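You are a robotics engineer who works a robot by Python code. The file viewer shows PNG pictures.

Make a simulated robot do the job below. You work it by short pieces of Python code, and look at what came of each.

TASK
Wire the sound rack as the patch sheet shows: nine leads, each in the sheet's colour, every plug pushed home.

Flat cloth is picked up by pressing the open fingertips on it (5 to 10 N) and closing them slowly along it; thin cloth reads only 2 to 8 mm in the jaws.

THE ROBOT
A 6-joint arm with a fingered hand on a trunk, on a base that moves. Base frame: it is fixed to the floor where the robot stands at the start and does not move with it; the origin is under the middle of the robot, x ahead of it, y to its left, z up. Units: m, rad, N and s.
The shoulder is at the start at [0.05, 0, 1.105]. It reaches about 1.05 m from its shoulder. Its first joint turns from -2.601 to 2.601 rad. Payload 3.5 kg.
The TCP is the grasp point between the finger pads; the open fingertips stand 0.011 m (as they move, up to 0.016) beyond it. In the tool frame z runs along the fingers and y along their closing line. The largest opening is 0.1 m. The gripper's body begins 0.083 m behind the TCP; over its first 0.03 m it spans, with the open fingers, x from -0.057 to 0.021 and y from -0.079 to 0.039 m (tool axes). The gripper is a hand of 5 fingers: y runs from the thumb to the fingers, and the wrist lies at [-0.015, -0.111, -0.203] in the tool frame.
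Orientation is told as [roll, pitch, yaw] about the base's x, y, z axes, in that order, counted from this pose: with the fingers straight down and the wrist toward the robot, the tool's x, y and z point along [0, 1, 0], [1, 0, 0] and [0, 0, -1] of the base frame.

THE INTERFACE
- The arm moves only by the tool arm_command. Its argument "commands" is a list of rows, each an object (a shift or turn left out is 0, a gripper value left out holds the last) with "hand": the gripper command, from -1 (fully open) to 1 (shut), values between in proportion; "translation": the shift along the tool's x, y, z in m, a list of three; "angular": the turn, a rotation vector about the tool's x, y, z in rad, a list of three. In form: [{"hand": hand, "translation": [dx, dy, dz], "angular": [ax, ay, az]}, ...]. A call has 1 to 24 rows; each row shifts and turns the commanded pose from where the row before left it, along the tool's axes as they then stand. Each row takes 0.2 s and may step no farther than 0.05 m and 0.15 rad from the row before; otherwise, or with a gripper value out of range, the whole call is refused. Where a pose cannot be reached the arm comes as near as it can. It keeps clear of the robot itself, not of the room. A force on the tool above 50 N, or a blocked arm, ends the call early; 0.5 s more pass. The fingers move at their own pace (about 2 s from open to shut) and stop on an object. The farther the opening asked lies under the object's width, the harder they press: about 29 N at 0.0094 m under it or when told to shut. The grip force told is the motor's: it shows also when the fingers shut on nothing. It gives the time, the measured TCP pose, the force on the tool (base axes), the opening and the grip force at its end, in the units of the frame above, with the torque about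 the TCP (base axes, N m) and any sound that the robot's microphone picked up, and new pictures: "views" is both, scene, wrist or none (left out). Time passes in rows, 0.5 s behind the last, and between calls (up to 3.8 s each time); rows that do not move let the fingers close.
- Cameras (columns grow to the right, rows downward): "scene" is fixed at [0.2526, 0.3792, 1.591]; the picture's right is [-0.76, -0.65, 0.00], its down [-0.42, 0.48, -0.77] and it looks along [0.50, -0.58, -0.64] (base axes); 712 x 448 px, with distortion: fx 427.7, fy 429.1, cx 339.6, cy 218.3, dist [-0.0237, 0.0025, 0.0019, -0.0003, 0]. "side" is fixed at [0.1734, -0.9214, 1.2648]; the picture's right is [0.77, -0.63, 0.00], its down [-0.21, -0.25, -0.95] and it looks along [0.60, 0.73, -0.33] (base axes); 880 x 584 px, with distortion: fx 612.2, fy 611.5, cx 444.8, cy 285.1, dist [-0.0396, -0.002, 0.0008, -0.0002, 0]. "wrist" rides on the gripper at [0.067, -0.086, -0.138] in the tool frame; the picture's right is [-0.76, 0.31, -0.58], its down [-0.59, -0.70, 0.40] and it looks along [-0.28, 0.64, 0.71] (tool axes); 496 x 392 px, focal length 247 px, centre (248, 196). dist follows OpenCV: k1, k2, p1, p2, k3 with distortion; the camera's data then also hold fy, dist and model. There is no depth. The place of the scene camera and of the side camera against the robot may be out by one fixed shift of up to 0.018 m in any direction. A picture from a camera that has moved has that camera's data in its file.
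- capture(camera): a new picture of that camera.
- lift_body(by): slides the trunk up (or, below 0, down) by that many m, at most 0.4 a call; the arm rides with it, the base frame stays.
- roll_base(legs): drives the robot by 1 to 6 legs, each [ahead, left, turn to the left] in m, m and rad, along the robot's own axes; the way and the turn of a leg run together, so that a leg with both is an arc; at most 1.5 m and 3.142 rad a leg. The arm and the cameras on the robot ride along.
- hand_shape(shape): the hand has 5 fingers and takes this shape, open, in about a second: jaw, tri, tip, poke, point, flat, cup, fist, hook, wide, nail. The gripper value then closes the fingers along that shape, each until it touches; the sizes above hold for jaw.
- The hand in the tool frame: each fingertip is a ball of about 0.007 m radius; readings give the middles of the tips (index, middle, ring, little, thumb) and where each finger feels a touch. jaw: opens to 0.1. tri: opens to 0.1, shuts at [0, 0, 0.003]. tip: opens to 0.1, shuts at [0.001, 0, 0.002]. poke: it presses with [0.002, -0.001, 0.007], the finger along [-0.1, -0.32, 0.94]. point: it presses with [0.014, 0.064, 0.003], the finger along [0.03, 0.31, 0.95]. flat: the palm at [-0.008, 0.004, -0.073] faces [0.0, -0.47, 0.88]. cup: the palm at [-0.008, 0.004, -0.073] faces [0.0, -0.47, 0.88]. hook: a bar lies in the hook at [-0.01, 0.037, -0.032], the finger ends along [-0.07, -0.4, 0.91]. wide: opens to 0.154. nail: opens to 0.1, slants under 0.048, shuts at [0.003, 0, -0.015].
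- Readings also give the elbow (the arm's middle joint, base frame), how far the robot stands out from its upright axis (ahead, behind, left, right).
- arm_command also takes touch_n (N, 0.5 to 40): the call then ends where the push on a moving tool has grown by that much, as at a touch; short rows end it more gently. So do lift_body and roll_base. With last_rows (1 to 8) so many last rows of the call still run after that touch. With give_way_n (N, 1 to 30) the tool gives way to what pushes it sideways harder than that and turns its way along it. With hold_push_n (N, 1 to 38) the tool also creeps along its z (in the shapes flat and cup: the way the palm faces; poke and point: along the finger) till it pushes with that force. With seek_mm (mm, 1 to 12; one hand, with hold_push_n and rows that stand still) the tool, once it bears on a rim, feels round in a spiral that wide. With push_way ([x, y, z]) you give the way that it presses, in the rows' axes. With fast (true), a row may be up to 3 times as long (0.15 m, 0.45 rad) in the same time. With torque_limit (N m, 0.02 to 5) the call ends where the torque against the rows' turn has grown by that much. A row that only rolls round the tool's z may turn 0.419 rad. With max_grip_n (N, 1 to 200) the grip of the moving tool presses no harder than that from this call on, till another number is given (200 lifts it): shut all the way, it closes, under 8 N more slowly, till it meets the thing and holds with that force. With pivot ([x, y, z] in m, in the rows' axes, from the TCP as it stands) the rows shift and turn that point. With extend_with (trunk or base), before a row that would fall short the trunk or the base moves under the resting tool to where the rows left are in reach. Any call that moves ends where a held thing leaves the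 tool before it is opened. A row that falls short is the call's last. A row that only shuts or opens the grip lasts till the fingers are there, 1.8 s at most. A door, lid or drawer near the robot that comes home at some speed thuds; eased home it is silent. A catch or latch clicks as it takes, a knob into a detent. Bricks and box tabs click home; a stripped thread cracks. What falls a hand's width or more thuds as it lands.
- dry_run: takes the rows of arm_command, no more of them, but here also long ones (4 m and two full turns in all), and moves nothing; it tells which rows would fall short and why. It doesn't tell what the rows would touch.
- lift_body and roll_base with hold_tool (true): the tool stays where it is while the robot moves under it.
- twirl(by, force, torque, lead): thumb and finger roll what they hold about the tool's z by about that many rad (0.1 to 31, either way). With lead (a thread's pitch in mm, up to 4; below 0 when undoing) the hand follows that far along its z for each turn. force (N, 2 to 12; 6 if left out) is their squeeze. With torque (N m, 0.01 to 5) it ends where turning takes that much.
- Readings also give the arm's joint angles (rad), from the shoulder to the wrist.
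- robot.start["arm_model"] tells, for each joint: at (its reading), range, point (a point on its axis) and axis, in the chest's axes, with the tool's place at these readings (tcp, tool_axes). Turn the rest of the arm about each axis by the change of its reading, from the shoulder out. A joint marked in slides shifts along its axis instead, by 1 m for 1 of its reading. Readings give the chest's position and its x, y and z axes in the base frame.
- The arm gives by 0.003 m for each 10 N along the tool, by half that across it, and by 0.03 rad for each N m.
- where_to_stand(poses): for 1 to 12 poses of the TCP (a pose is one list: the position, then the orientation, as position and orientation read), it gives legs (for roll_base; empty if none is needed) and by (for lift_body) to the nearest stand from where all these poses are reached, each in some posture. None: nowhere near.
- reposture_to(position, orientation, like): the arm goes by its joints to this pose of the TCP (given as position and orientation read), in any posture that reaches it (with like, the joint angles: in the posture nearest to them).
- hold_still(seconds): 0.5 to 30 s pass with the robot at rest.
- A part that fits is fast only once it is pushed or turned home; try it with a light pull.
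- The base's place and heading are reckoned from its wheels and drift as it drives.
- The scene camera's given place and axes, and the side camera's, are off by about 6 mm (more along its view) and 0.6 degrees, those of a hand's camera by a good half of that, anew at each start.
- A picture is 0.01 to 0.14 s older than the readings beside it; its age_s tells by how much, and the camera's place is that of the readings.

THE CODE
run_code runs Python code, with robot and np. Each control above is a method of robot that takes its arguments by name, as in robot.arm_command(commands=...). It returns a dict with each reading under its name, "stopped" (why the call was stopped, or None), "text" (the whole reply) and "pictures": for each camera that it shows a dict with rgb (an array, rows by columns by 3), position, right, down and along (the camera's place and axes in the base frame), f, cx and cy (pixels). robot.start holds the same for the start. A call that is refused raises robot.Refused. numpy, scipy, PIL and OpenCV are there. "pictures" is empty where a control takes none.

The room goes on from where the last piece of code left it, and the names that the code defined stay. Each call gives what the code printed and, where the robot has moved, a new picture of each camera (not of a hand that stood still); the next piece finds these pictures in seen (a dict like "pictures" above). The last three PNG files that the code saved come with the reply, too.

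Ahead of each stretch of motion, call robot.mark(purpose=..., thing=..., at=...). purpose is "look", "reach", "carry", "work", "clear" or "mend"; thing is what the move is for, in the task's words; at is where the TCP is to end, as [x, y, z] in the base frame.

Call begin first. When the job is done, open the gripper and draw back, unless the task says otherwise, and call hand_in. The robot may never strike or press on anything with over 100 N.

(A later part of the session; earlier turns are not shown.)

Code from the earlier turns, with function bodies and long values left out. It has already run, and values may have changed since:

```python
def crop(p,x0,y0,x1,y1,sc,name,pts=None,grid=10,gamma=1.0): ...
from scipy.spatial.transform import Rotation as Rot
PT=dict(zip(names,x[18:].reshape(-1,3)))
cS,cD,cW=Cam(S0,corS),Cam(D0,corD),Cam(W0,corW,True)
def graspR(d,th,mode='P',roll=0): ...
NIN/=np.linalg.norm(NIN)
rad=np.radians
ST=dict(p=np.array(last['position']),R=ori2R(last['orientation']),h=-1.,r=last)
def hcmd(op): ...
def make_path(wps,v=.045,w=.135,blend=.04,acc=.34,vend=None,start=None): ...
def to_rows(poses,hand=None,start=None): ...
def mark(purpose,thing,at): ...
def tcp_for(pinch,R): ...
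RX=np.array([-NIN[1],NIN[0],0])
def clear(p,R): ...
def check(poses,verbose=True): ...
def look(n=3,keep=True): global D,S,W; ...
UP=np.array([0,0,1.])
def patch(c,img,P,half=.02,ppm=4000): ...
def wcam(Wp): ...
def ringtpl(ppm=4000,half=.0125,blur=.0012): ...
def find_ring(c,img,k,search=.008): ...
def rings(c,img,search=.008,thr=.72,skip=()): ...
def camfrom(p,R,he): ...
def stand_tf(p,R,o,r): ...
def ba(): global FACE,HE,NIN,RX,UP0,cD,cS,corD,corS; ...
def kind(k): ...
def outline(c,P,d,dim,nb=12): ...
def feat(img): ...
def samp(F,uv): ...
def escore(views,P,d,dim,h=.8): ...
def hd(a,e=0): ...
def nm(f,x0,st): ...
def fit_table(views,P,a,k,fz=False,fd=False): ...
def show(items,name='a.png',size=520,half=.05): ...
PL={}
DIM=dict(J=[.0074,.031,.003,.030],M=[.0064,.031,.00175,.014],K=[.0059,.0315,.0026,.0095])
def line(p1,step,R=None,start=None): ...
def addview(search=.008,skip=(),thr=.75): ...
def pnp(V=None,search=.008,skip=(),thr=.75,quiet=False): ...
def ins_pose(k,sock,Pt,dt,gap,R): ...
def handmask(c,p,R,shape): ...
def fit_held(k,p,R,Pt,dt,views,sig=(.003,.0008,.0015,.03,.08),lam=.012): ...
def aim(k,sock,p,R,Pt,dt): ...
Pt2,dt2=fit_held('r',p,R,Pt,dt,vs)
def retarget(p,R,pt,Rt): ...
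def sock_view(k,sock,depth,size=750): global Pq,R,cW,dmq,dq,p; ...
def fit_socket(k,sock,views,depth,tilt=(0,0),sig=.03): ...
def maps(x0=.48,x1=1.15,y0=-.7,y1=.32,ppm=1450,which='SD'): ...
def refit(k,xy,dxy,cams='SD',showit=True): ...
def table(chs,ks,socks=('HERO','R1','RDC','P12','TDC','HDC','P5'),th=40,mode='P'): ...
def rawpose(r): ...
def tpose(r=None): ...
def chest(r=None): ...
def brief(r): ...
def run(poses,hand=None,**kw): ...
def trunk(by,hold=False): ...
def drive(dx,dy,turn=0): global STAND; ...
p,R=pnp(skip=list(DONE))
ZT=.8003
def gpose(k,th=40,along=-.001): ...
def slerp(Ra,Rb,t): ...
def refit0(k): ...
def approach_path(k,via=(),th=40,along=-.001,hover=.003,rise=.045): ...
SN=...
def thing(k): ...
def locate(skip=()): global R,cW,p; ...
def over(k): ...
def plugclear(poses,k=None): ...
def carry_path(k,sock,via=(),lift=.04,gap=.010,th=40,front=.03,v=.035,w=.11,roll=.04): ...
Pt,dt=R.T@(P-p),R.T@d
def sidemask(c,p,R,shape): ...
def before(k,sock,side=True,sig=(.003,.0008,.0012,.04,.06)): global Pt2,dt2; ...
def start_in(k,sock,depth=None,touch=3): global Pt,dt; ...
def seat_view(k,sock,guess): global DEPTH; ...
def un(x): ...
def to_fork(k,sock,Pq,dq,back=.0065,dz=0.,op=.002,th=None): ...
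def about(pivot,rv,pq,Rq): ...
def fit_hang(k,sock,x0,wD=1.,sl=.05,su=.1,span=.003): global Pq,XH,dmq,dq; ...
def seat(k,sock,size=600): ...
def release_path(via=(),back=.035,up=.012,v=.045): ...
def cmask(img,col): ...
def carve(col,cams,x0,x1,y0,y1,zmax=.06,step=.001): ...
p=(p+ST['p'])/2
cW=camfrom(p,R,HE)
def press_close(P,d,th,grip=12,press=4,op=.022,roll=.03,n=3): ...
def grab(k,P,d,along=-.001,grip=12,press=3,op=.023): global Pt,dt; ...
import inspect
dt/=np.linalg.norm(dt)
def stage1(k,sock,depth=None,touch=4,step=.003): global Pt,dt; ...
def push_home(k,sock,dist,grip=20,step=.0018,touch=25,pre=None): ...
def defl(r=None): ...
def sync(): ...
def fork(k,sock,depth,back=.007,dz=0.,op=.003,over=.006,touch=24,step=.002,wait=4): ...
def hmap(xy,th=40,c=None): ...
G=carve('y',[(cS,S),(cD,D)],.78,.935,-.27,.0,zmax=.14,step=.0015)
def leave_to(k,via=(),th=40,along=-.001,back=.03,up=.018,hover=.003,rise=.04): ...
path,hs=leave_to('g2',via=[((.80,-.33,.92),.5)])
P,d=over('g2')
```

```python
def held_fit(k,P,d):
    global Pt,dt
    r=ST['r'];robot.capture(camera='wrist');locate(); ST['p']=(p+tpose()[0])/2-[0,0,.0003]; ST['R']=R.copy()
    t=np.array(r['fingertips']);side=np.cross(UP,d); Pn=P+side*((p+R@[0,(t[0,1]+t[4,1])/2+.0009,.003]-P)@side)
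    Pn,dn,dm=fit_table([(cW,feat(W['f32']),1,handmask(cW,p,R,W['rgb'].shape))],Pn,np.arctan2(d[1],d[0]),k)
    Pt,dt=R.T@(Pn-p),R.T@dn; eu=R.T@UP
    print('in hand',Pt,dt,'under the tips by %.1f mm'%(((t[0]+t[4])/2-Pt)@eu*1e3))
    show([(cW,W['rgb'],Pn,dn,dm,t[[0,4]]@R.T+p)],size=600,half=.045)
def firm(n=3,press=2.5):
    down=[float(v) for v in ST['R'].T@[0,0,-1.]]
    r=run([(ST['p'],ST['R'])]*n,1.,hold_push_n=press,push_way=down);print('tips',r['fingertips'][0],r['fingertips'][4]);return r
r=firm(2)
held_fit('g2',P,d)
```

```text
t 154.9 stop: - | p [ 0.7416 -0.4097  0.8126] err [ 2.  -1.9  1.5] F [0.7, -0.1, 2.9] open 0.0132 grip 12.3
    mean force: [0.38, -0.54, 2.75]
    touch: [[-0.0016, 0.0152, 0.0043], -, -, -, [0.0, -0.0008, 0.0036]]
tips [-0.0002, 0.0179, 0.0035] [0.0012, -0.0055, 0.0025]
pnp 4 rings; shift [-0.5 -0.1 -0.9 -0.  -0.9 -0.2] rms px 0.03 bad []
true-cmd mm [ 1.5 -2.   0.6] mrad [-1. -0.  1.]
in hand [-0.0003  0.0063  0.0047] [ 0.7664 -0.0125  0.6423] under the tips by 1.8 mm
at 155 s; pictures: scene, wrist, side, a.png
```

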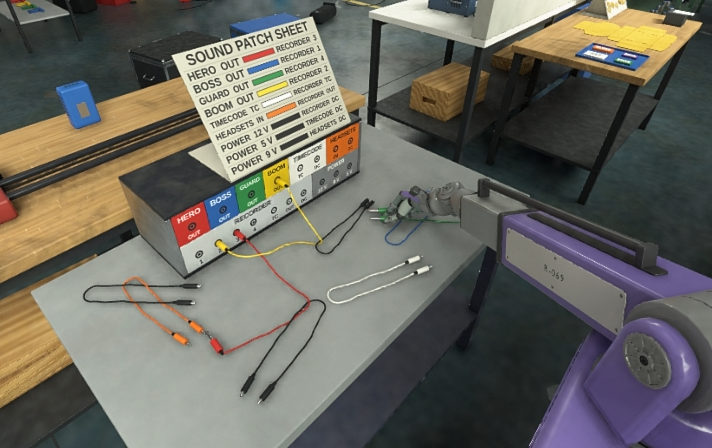

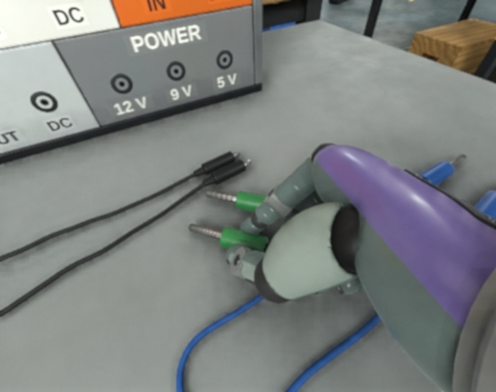

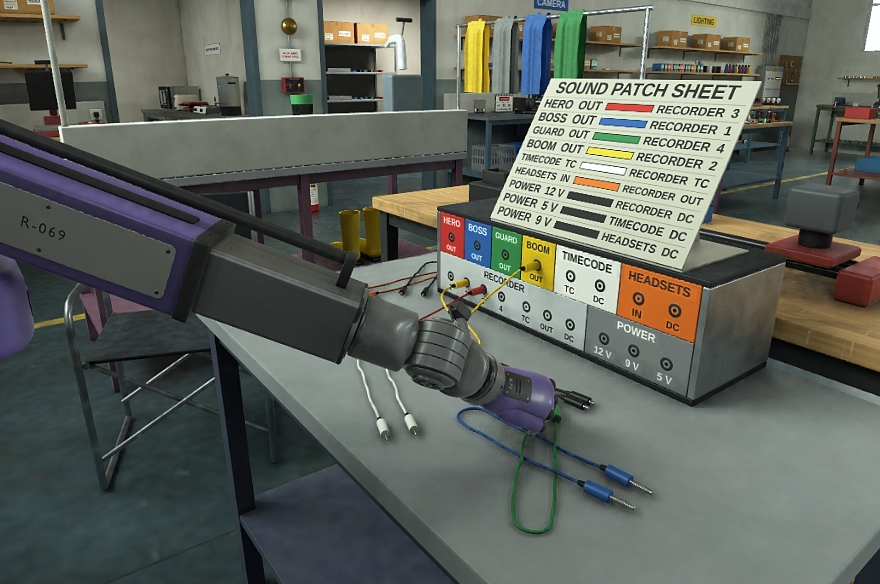

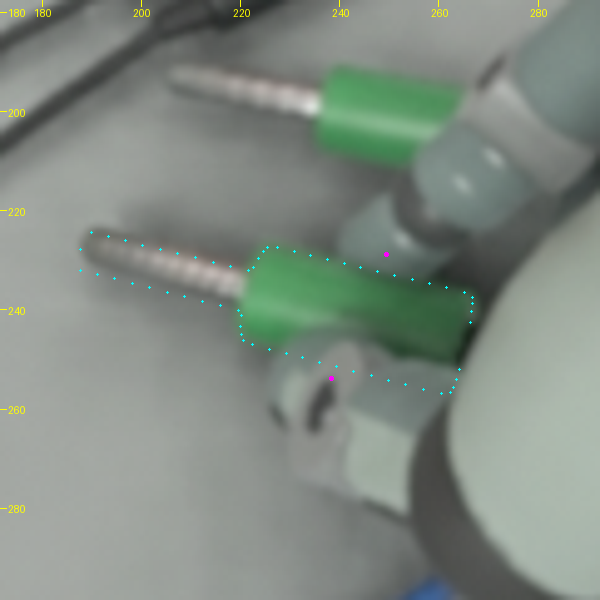

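```python
Pt[1]=.004
path=carry_path('g2','R4',via=[((.775,-.30,.885),.45),((.81,-.16,.885),.9)],lift=.035,gap=.010,th=40,front=.035,v=.04,w=.12)
mark('carry',thing('g2')+' to '+SN['R4'],path[-1][0])
r=run(path)
print(r['fingertips'][0],r['fingertips'][4])
robot.capture(camera='wrist')
before('g2','R4')
```

```text
15 rows; margin 0.368 (joint 3, row 6) max step [0.11 0.02 0.   0.04 0.46 0.14 0.56] end [-0.11  1.29  0.    0.23 -0.92 -0.96  2.42] | table 0.020 (0, 10) rack 0.048 (14, 1)
gap to seated plugs 0.020, pin to rack 0.010
t 159.4 stop: - | p [ 0.9125 -0.1163  0.8534] err [-1.7  2.6 -2.5] F [-0.8, -0.7, 0.6] open 0.0097 grip 5.3
    touch: [[0.0, 0.0131, 0.0057], -, -, -, [-0.0005, -0.0009, 0.0041]]
[0.0015, 0.0179, 0.0046] [0.0011, -0.0053, 0.0033]
pnp 3 rings; shift [ 0.2 -1.3  0.5  0.5  0.8  0.1] rms px 0.04 bad []
true-cmd mm [-1.6  1.3 -2. ] mrad [-0.  5.  6.]
held: along/side/up mm [ 2.3  0.7 -4.8] yaw/pitch [0.008 0.103]
tip: gap 9.6 left -2.8 up -2.6 mm; axis left -0.006 up 0.097
plug [-0.0016  0.0079  0.0098] [ 0.8283 -0.0047  0.5602] under the tips by 6.5 mm
at 160 s; pictures: scene, wrist, side, a.png
```

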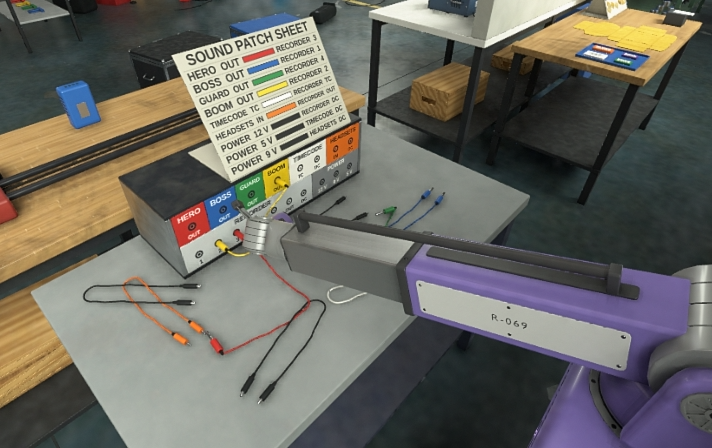

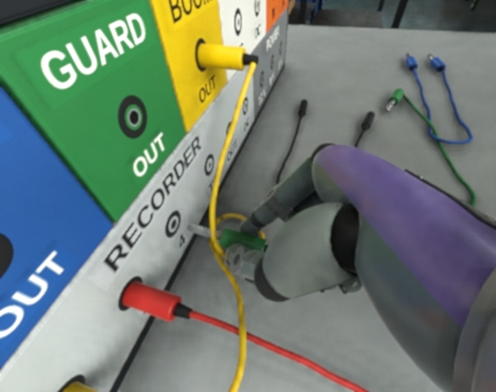

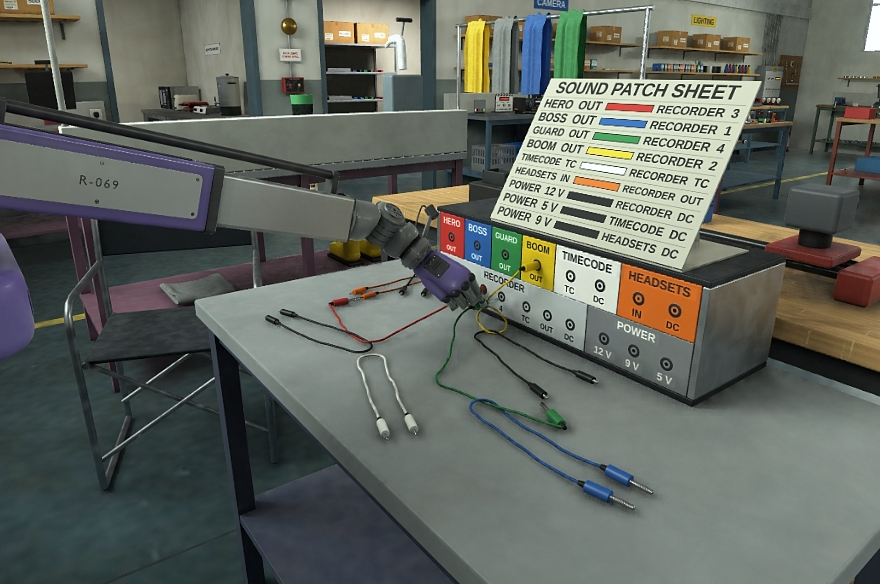

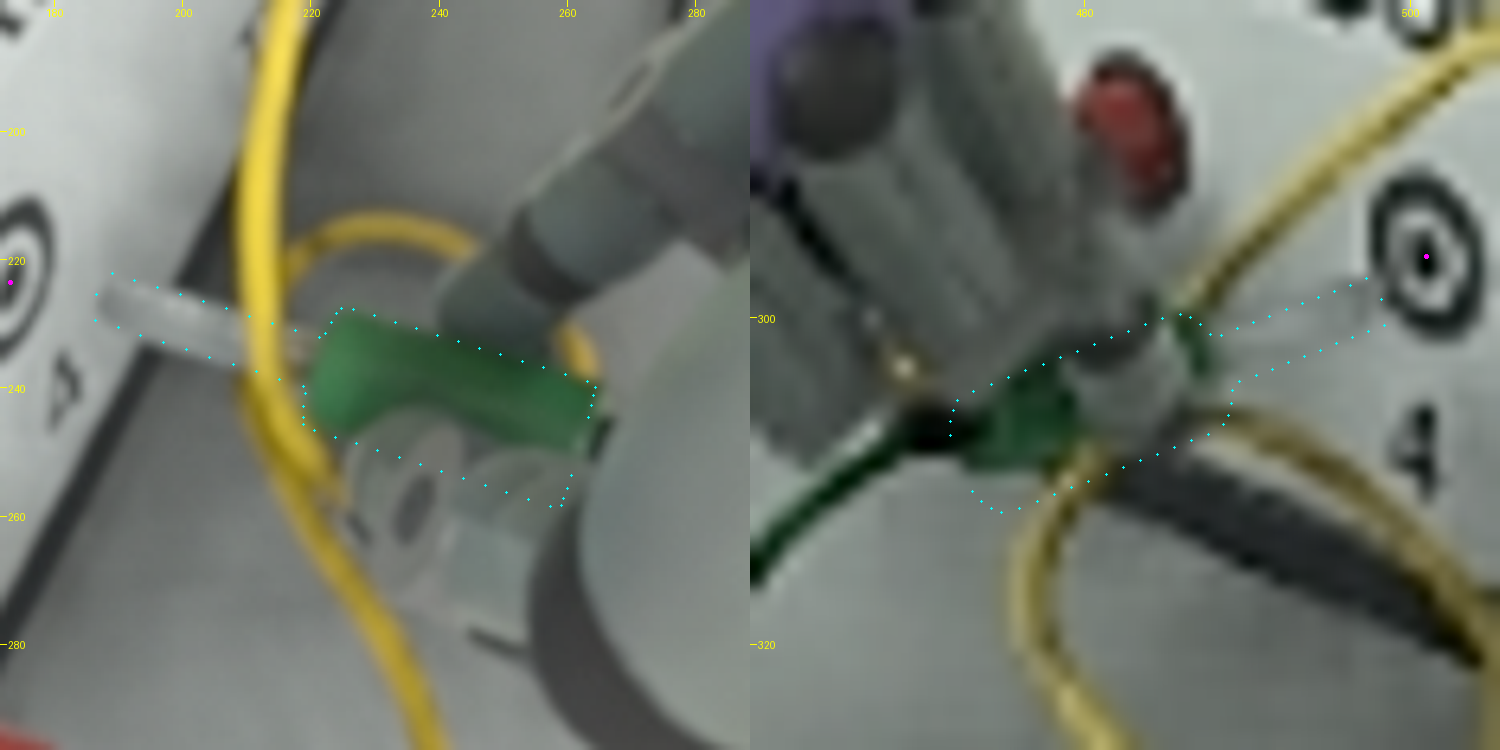

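```python
G=carve('y',[(cW,W),(cD,D)],.85,.975,-.23,-.05,zmax=.14,step=.001)
print(len(G));P_=p+R@Pt2;print('plug centre',P_,'tips',(np.array(ST['r']['fingertips'])@R.T+p)[[0,4]])
from scipy.cluster.vq import kmeans2
cc,_=kmeans2(G,36,minit='++',seed=1)
for q in cc[np.argsort(-cc[:,2])]: print(((q-P_)*1e3).round(0),end=' ')
crop(W,150,130,330,330,5,'a.png',grid=20,gamma=.8);crop(D,430,250,560,370,8,'b.png',grid=20,gamma=.8)
```

```text
143565
plug centre [ 0.9173 -0.1254  0.845 ] tips [[ 0.9158 -0.1356  0.8506]
 [ 0.9159 -0.1124  0.8523]]
[ 31. -50.  90.] [ 34. -97.  89.] [36. -7. 88.] [ 33. -30.  88.] [ 51. -93.  88.] [47.  9. 88.] [ 50. -45.  87.] [ 48. -23.  86.] [ 36. -65.  86.] [ 51. -69.  86.] [ 37. -81.  86.] [  8. -32.  84.] [ 15. -77.  84.] [ 19. -95.  82.] [ 12. -56.  81.] [52. 22. 81.] [ 42. -47.  77.] [ 45. -98.  75.] [49. -6. 74.] [ 49. -85.  71.] [ 51. -28.  68.] [ 52. -51.  66.] [ 50. -70.  66.] [52. 14. 66.] [ 52. -95.  60.] [ 20. -44.  54.] [ 20. -13.  26.] [-48. -83.   2.] [19.  1.  0.] [ 12. -23.  -1.] [-10.  -5.  -2.] [ 29. -23. -16.] [  2.  25. -21.] [ 24. -44. -32.] [ 38. -31. -32.] [ -8. -25. -37.]
at 160 s; pictures: a.png, b.png
```

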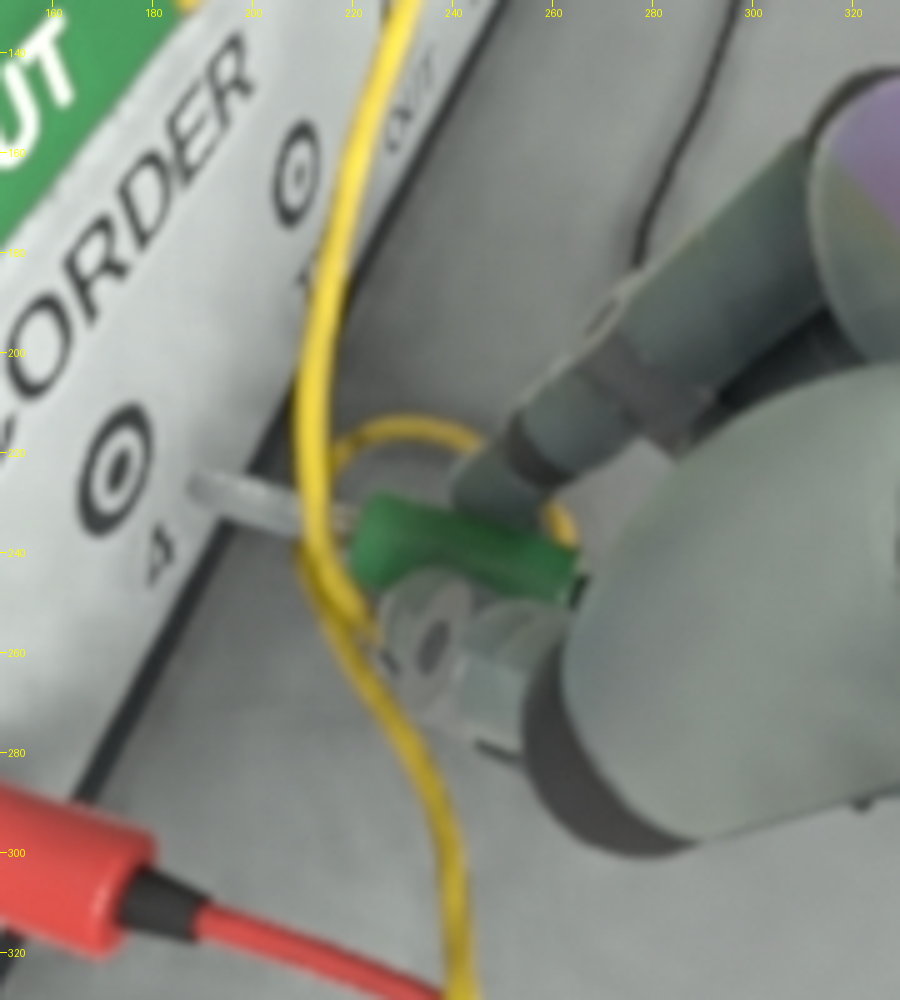

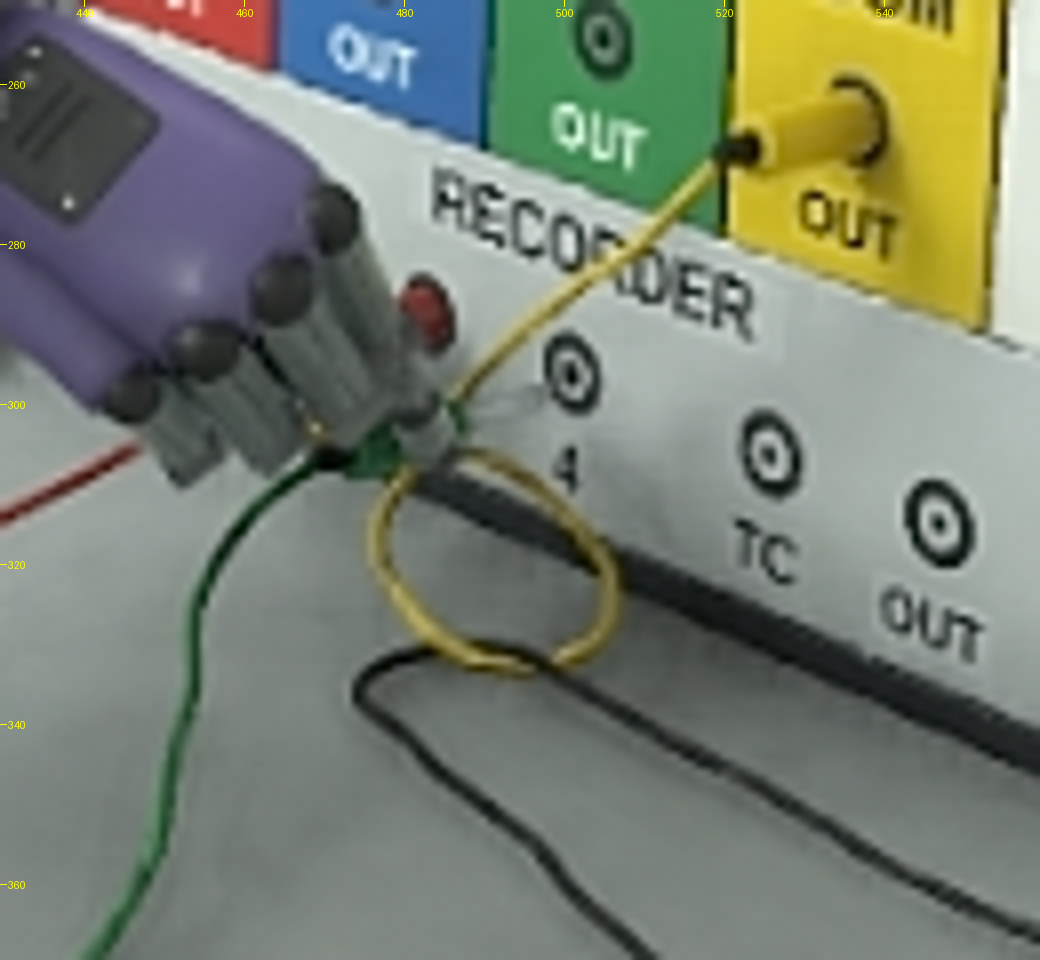

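```python
R1=Rot.from_rotvec([0,0,-.42]).as_matrix()@ST['R'];p1=ST['p']-NIN*.058-RX*.004+UP*.008
path=make_path([(p1,R1)],v=.025,w=.12,acc=.4);check(path);plugclear(path,'g2')
mark('mend','yellow cord off the green pin',p1)
r=run(path);print(r['fingertips'][0],r['fingertips'][4])
robot.capture(camera='wrist');locate()
crop(W,100,60,380,340,3.5,'a.png',grid=20,gamma=.8);crop(D,410,250,560,380,7,'b.png',grid=20,gamma=.8)
```

```text
6 rows; margin 0.288 (joint 6, row 5) max step [0.02 0.   0.   0.   0.01 0.09 0.07] end [-0.17  1.3   0.    0.23 -0.91 -1.34  2.71] | table 0.057 (0, 10) rack 0.053 (0, 1)
gap to seated plugs 0.023, pin to rack 0.015
t 161.3 stop: - | p [ 0.8546 -0.1191  0.8603] err [-1.5  1.2 -3.6] F [0.4, -0.9, -0.3] open 0.0102 grip 5.2
    touch: [[0.0005, 0.0149, 0.0046], -, -, -, [0.0012, 0.0003, 0.0043]]
[-0.0006, 0.017, 0.0036] [0.0025, -0.0067, 0.0025]
pnp 5 rings; shift [ 1.4 -0.7  1.2  0.2  1.2 -0.7] rms px 0.04 bad []
true-cmd mm [-0.1  0.5 -2.4] mrad [-1.  4.  3.]
at 161 s; pictures: scene, wrist, side, a.png, b.png
```

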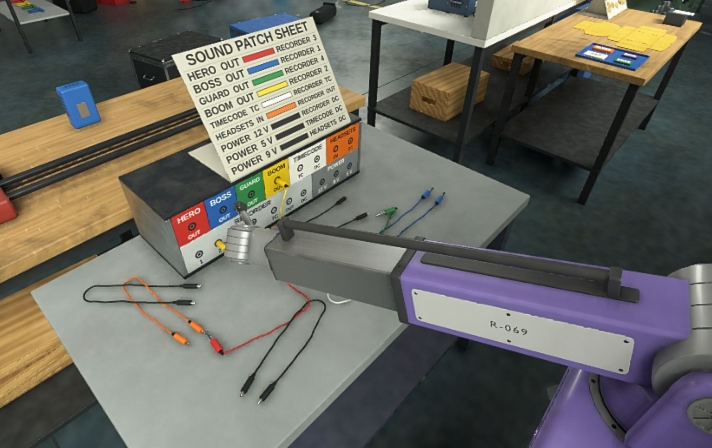

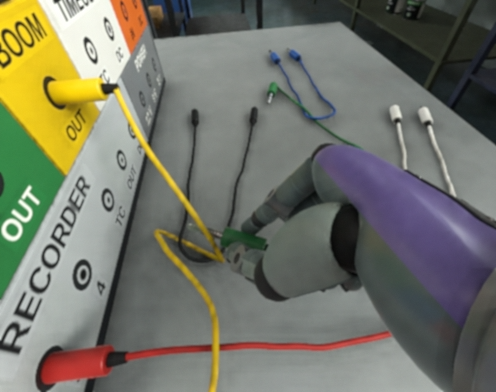

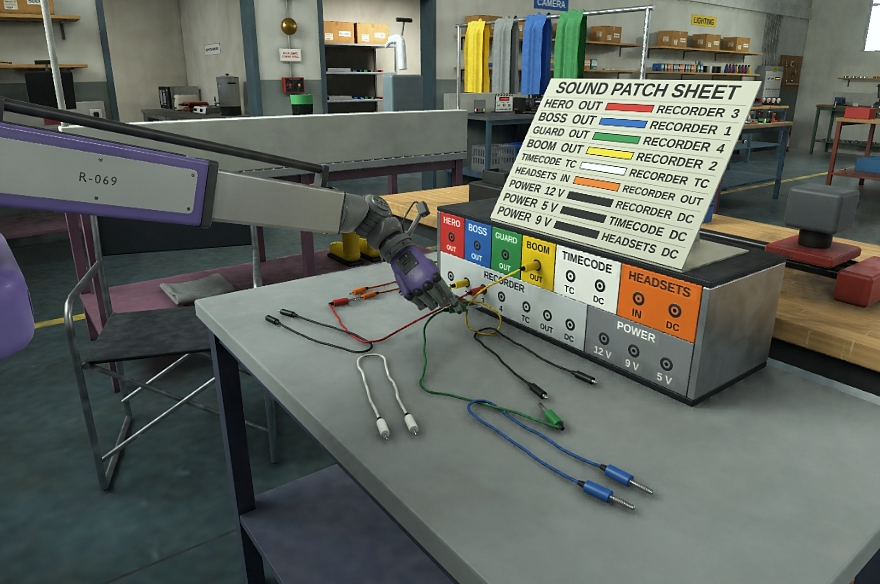

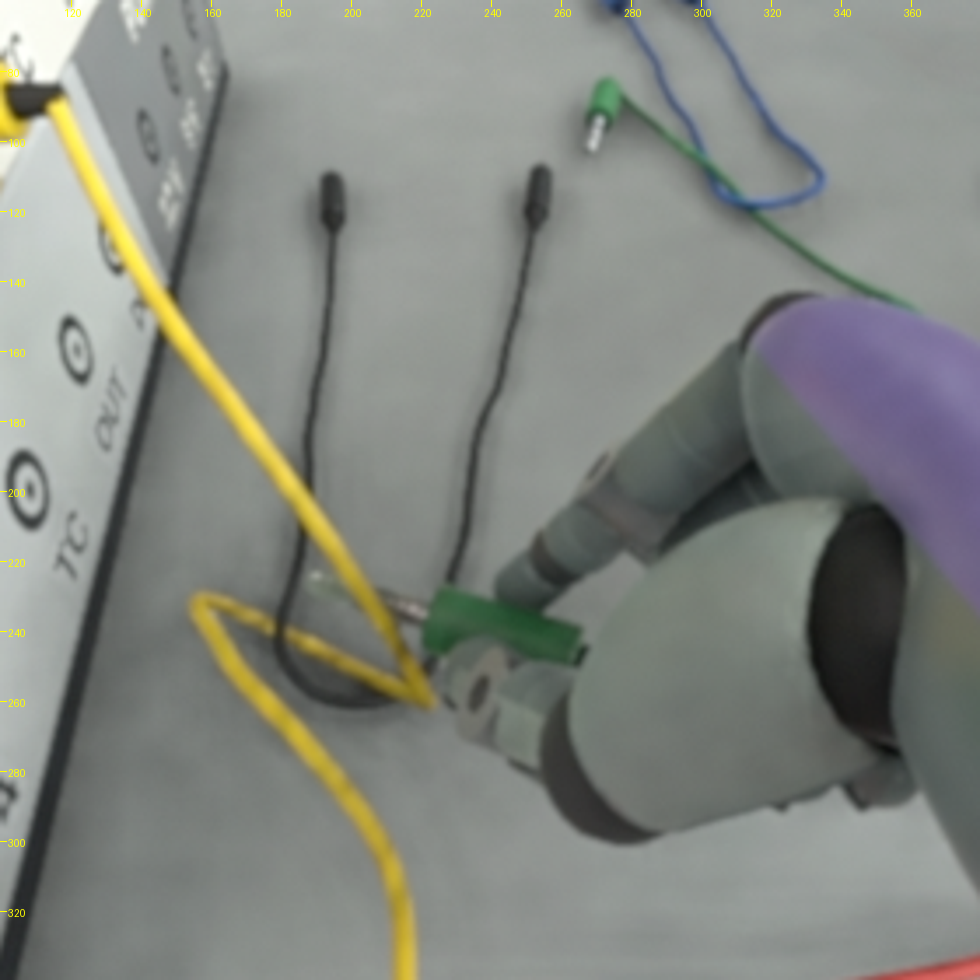

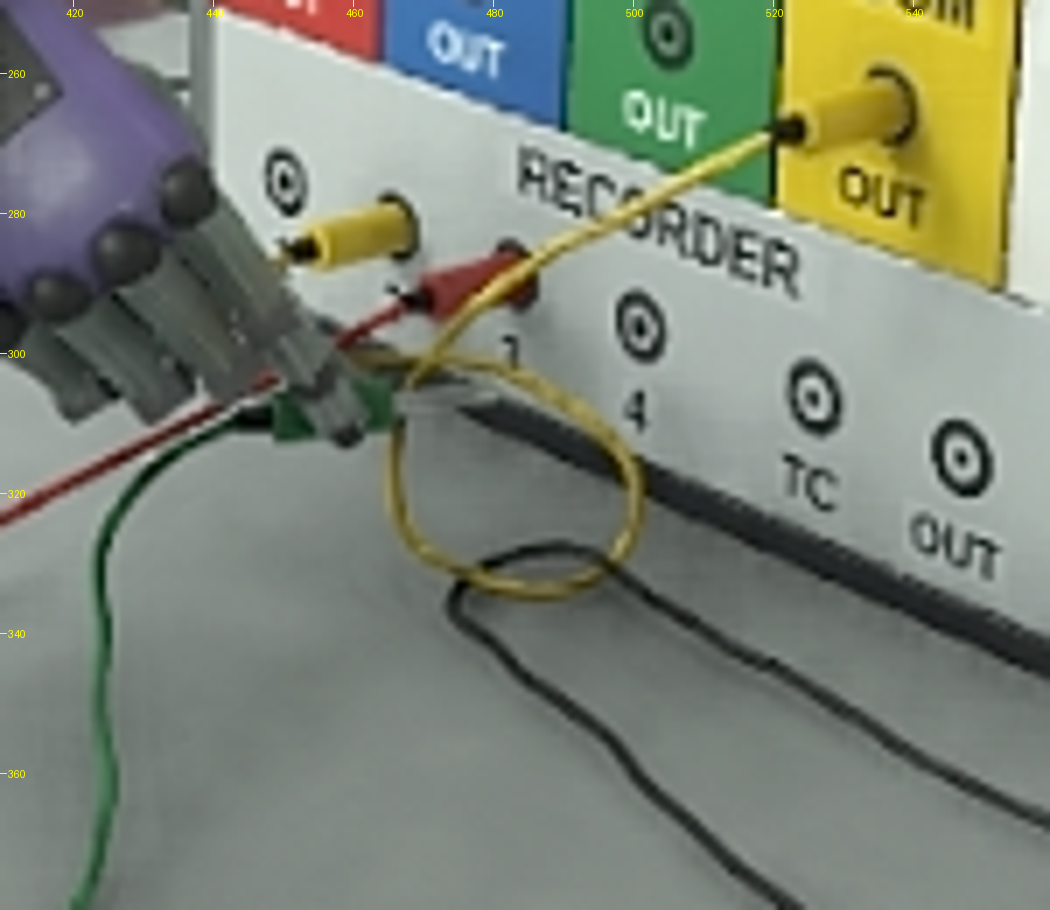

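```python
dd=ST['R']@dt;dd[2]=0;dd/=np.linalg.norm(dd)
pa=ST['p']-dd*.05+UP*.004;pb=pa+np.array([-.002,.012,.006]);Rb=graspR(NIN,rad(40),roll=.04)
path=make_path([(pa,ST['R']),(pb,Rb)],v=.03,w=.13,acc=.4,blend=.015);check(path);plugclear(path,'g2')
mark('mend','yellow cord off the green pin',pb)
r=run(path);print(r['fingertips'][0],r['fingertips'][4])
robot.capture(camera='wrist');locate()
crop(W,100,60,380,340,3.5,'a.png',grid=20,gamma=.8);crop(D,380,250,560,380,6,'b.png',grid=20,gamma=.8)
```

```text
7 rows; margin 0.265 (joint 6, row 1) max step [0.02 0.01 0.   0.02 0.02 0.1  0.08] end [-0.18  1.27  0.    0.12 -0.94 -1.    2.48] | table 0.065 (0, 10) rack 0.106 (0, 16)
gap to seated plugs 0.071, pin to rack 0.084
t 163.2 stop: - | p [ 0.8087 -0.0844  0.8726] err [-0.7  1.6 -1.3] F [0.4, -0.2, -0.4] open 0.0134 grip 5.6
    touch: [[-0.0004, 0.0146, 0.0057], -, -, -, [0.0013, 0.0005, 0.0038]]
[0.0017, 0.0194, 0.004] [0.0017, -0.0051, 0.0018]
pnp 7 rings; shift [ 0.2 -0.6 -0.7  0.8 -1.2  0.7] rms px 0.05 bad []
true-cmd mm [-0.4  1.  -2. ] mrad [-1. -1.  2.]
at 163 s; pictures: scene, wrist, side, a.png, b.png
```

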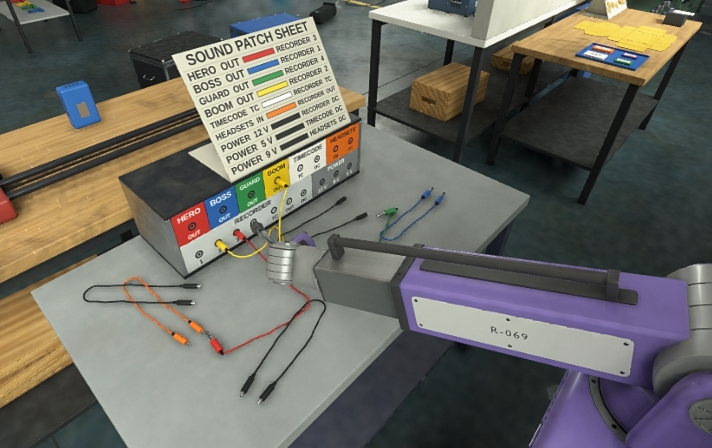

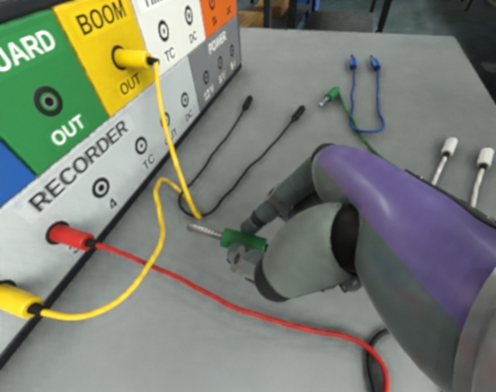

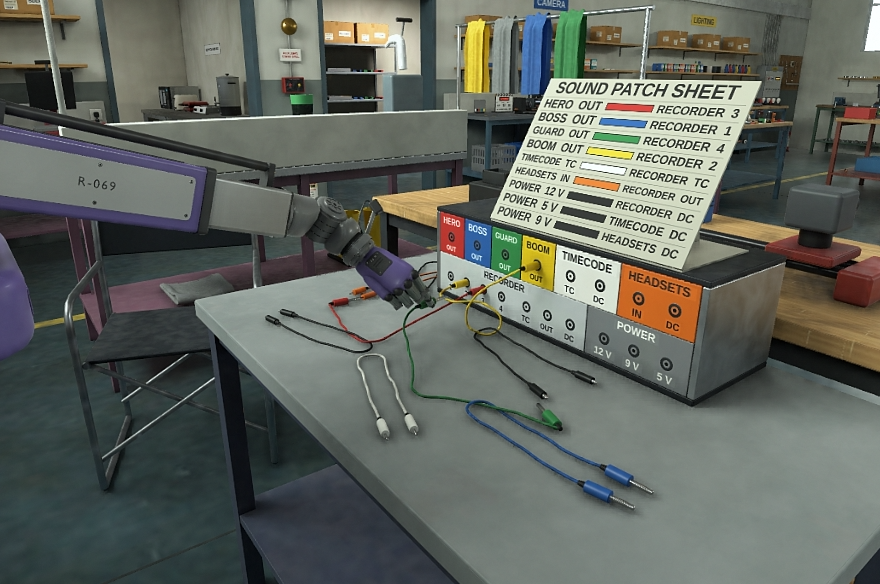

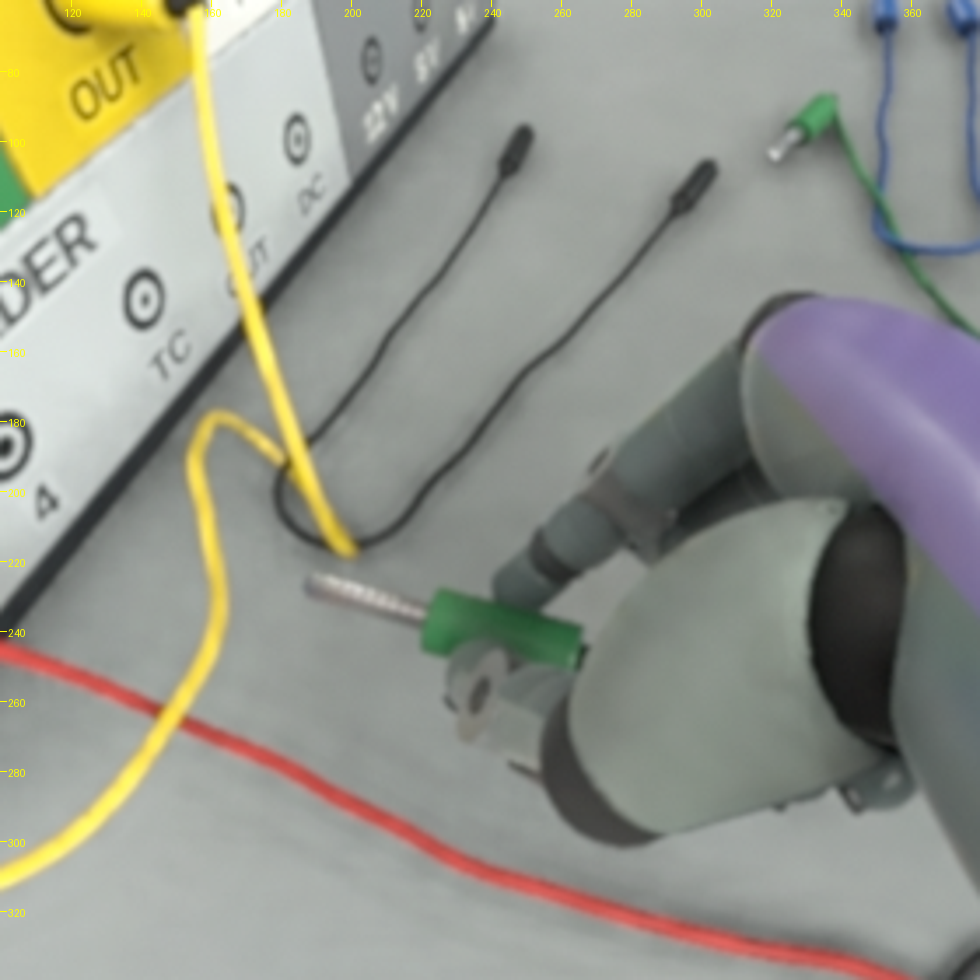

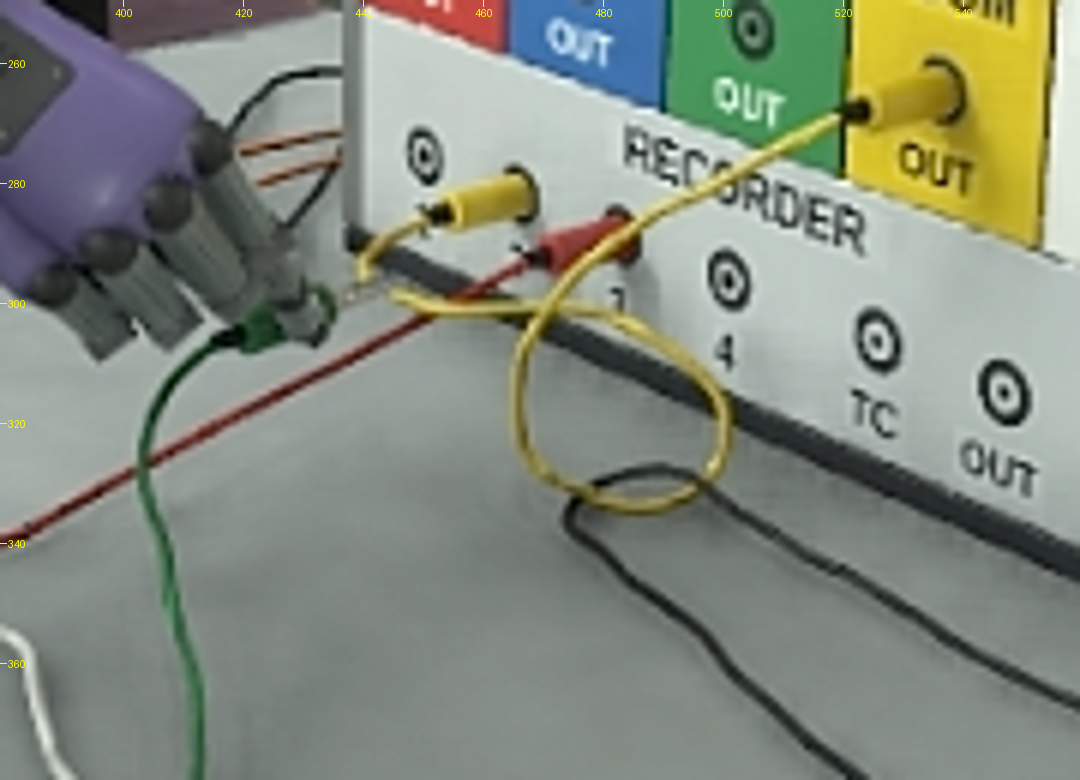

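```python
def resamp(L,n):
    L=np.array(L,float);s=np.r_[0,np.cumsum(np.linalg.norm(np.diff(L,axis=0),axis=1))];t=np.linspace(0,s[-1],n)
    return np.stack([np.interp(t,s,L[:,j]) for j in range(L.shape[1])],1)
def rays(c,uv):
    o=np.array([c.onz(u,0.) if False else c.onz(u,c.t[2]-.2) for u in uv])-c.t;return o/np.linalg.norm(o,axis=1)[:,None]
def trace(c1,L1,c2,L2,n=120):
    a=rays(c1,resamp(L1,n));b=rays(c2,resamp(L2,n));e=c2.t-c1.t
    ab=a@b.T;ae=(a@e)[:,None];be=(b@e)[None];s=(ae-ab*be)/(1-ab**2);t=(ab*ae-be)/(1-ab**2)
    A=c1.t+s[...,None]*a[:,None];B=c2.t+t[...,None]*b[None];C=np.linalg.norm(A-B,axis=2)+np.maximum(0,ZT-A[...,2])
    Dm=np.full((n+1,n+1),9e9);Dm[0,0]=0
    for i in range(n):
        for j in range(n): Dm[i+1,j+1]=C[i,j]+min(Dm[i,j],Dm[i,j+1],Dm[i+1,j])
    i=j=n;o=[]
    while i>0 and j>0:
        o.append(np.r_[(A[i-1,j-1]+B[i-1,j-1])/2,C[i-1,j-1]]);k=np.argmin([Dm[i-1,j-1],Dm[i-1,j],Dm[i,j-1]]);i-=k!=2;j-=k!=1
    return np.array(o[::-1])
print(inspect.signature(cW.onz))
Y=trace(cW,[(156,62),(159,90),(166,125),(175,155),(184,187),(193,208),(199,217),(192,205),(180,191),(170,181),(162,178),(156,185),(155,195),(159,215),(162,233),(158,248),(148,265),(135,285),(120,300),(100,312)],
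 cD,[(519,269),(505,277),(490,285),(478,293),(470,302),(466,312),(466,322),(470,329),(478,333),(487,334),(495,331),(500,324),(499,315),(492,307),(482,302),(470,301),(455,301),(445,298),(440,295),(440,292)])
print(Y[::7].round(3),PT['R4'])
```

```text
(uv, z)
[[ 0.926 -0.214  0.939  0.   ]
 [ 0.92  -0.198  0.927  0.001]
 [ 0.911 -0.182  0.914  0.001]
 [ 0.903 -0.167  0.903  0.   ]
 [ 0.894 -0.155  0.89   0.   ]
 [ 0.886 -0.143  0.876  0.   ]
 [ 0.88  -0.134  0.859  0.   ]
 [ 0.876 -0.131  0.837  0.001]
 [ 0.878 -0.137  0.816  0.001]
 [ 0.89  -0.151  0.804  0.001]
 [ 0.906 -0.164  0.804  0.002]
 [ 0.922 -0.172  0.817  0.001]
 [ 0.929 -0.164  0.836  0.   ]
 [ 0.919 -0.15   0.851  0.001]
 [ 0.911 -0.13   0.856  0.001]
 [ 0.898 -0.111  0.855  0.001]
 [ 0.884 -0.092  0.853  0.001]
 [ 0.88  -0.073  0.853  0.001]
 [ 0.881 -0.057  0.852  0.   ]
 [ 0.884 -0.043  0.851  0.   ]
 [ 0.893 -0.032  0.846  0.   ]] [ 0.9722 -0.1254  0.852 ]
at 163 s; pictures: none, as the robot has not moved
```

```python
Pt=np.array([-.0012,.0075,.0056])
pi_,Ri=ins_pose('g2','R4',Pt,dt,.009,graspR(NIN,rad(40),roll=.04))
ST['p']=ST['p']+np.array([-.0005,.001,-.002])
path=make_path([(pi_-NIN*.03+RX*.017+UP*.023,Ri),(pi_-NIN*.003+RX*.002+UP*.016,Ri),(pi_,Ri)],v=.028,acc=.3,blend=.008);check(path);plugclear(path,'g2')
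mark('carry',thing('g2')+' to '+SN['R4'],pi_)
r=run(path);print(r['fingertips'][0],r['fingertips'][4])
robot.capture(camera='wrist')
before('g2','R4',sig=(.003,.0008,.0010,.04,.035))
```

```text
7 rows; margin 0.525 (joint 3, row 6) max step [0.02 0.01 0.   0.02 0.01 0.02 0.02] end [-0.11  1.29  0.    0.23 -0.92 -0.97  2.42] | table 0.058 (6, 10) rack 0.047 (6, 1)
gap to seated plugs 0.017, pin to rack 0.009
t 165.0 stop: - | p [ 0.9151 -0.1159  0.8574] err [-0.4 -0.3  0. ] F [0.6, -0.5, -0.8] open 0.0089 grip 5.4
    touch: [[-0.0001, 0.0128, 0.0044], -, -, -, [0.0004, -0.0003, 0.0049]]
[0.0012, 0.018, 0.0039] [0.0009, -0.0059, 0.0028]
pnp 4 rings; shift [ 0.9  0.3 -0.4  0.8  0.2  0. ] rms px 0.03 bad []
true-cmd mm [ 0.5  0.  -0.4] mrad [-1. -1.  5.]
held: along/side/up mm [ 1.8  0.3 -2.9] yaw/pitch [-0.031  0.07 ]
tip: gap 6.8 left 1.9 up 0.0 mm; axis left 0.034 up 0.072
plug [-0.0017  0.0073  0.0089] [ 0.8086 -0.0434  0.5867] under the tips by 6.1 mm
at 165 s; pictures: scene, wrist, side, a.png
```

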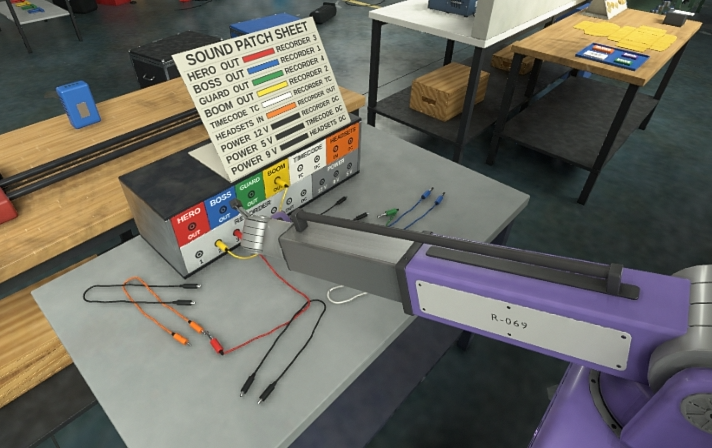

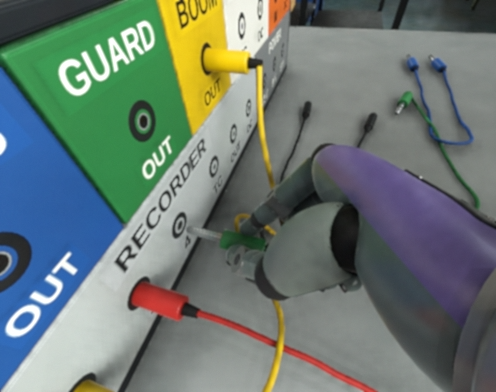

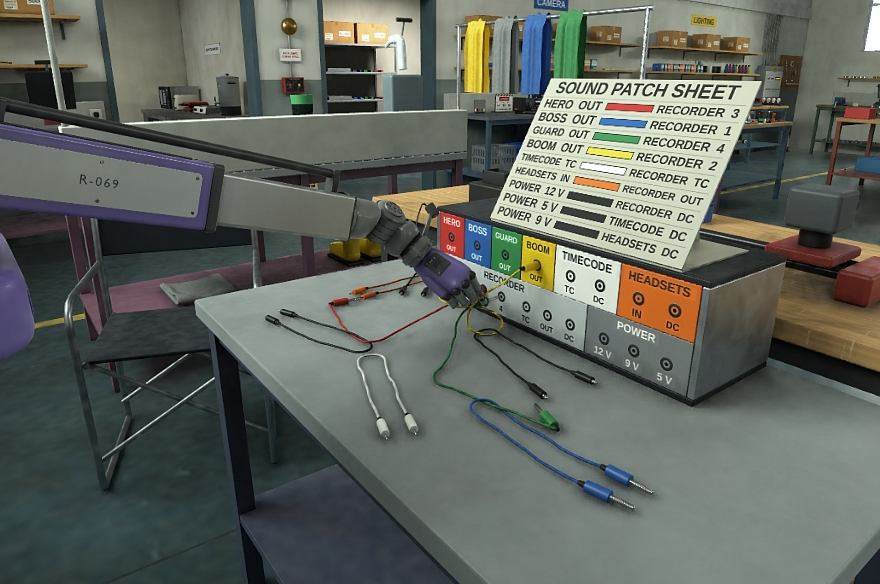

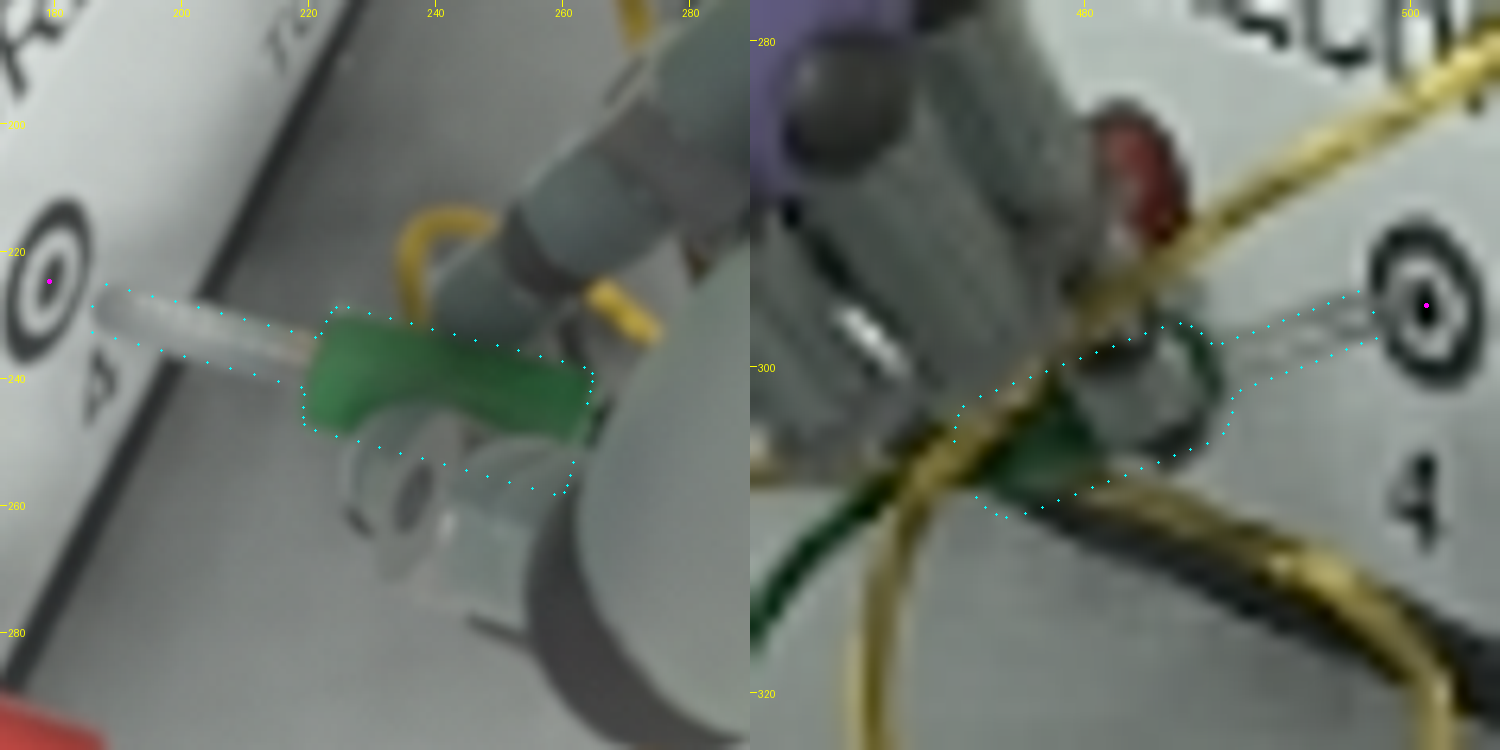

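```python
print(ST['r'].get('touch'))
def retip(k,under):
    """keep the pin's tip; slide the body along the wrist camera's line of sight till it is `under` below the tips"""
    global Pt2,dt2
    dm=DIM[kind(k)];L=dm[1]/2+dm[3];T=Pt2+dt2*L;t=np.array(ST['r']['fingertips']);mid=(t[0]+t[4])/2
    eu=np.cross(dt2,[0,1,0]);eu*=np.sign((R@eu)[2]);los=R.T@(cW.t-p)-Pt2;los-=dt2*(los@dt2)
    Pn=Pt2+los*(((mid-Pt2)@eu-under)/(los@eu));dt2=(T-Pn)/np.linalg.norm(T-Pn);Pt2=T-dt2*L
    print('plug',Pt2,dt2)
retip('g2',.0036);aim('g2','R4',p,R,Pt2,dt2)
g=stage1('g2','R4',depth=.0135)
fit_hang('g2','R4',[g,0,0],su=.04)
```

```text
[[-0.0001, 0.0128, 0.0044], None, None, None, [0.0004, -0.0003, 0.0049]]
plug [-0.0002  0.0058  0.0069] [ 0.7755 -0.0113  0.6313]
tip: gap 6.8 left 1.9 up 0.0 mm; axis left 0.004 up 0.015
t 167.4 stop: - | p [ 0.9351 -0.1179  0.8584] err [-0.8  0.3  0.3] F [-2.8, 0.0, 1.0] open 0.0083 grip 9.9
    touch: [[-0.001, 0.0132, 0.0052], -, -, -, [-0.0009, -0.0005, 0.0051]]
tips [0.0016, 0.0164, 0.0033] [0.0001, -0.0053, 0.0026]
pnp 3 rings; shift [ 0.5 -1.2  0.3  0.5  0.5 -0.3] rms px 0.03 bad []
true-cmd mm [-0.3 -1.   0.6] mrad [-2.  0. -1.]
tip: gap -12.7 left -1.3 up 1.0 mm; axis left -0.007 up -0.001
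depth 12.0 of 30.0 mm, axis left 0.043 up 0.044
tip from the body middle along/left/up [ -0.6 -10.3   6. ]
tip from the body middle along/left/up [-0.8 11.4  6.5]
at 168 s; pictures: scene, wrist, side, a.png
```

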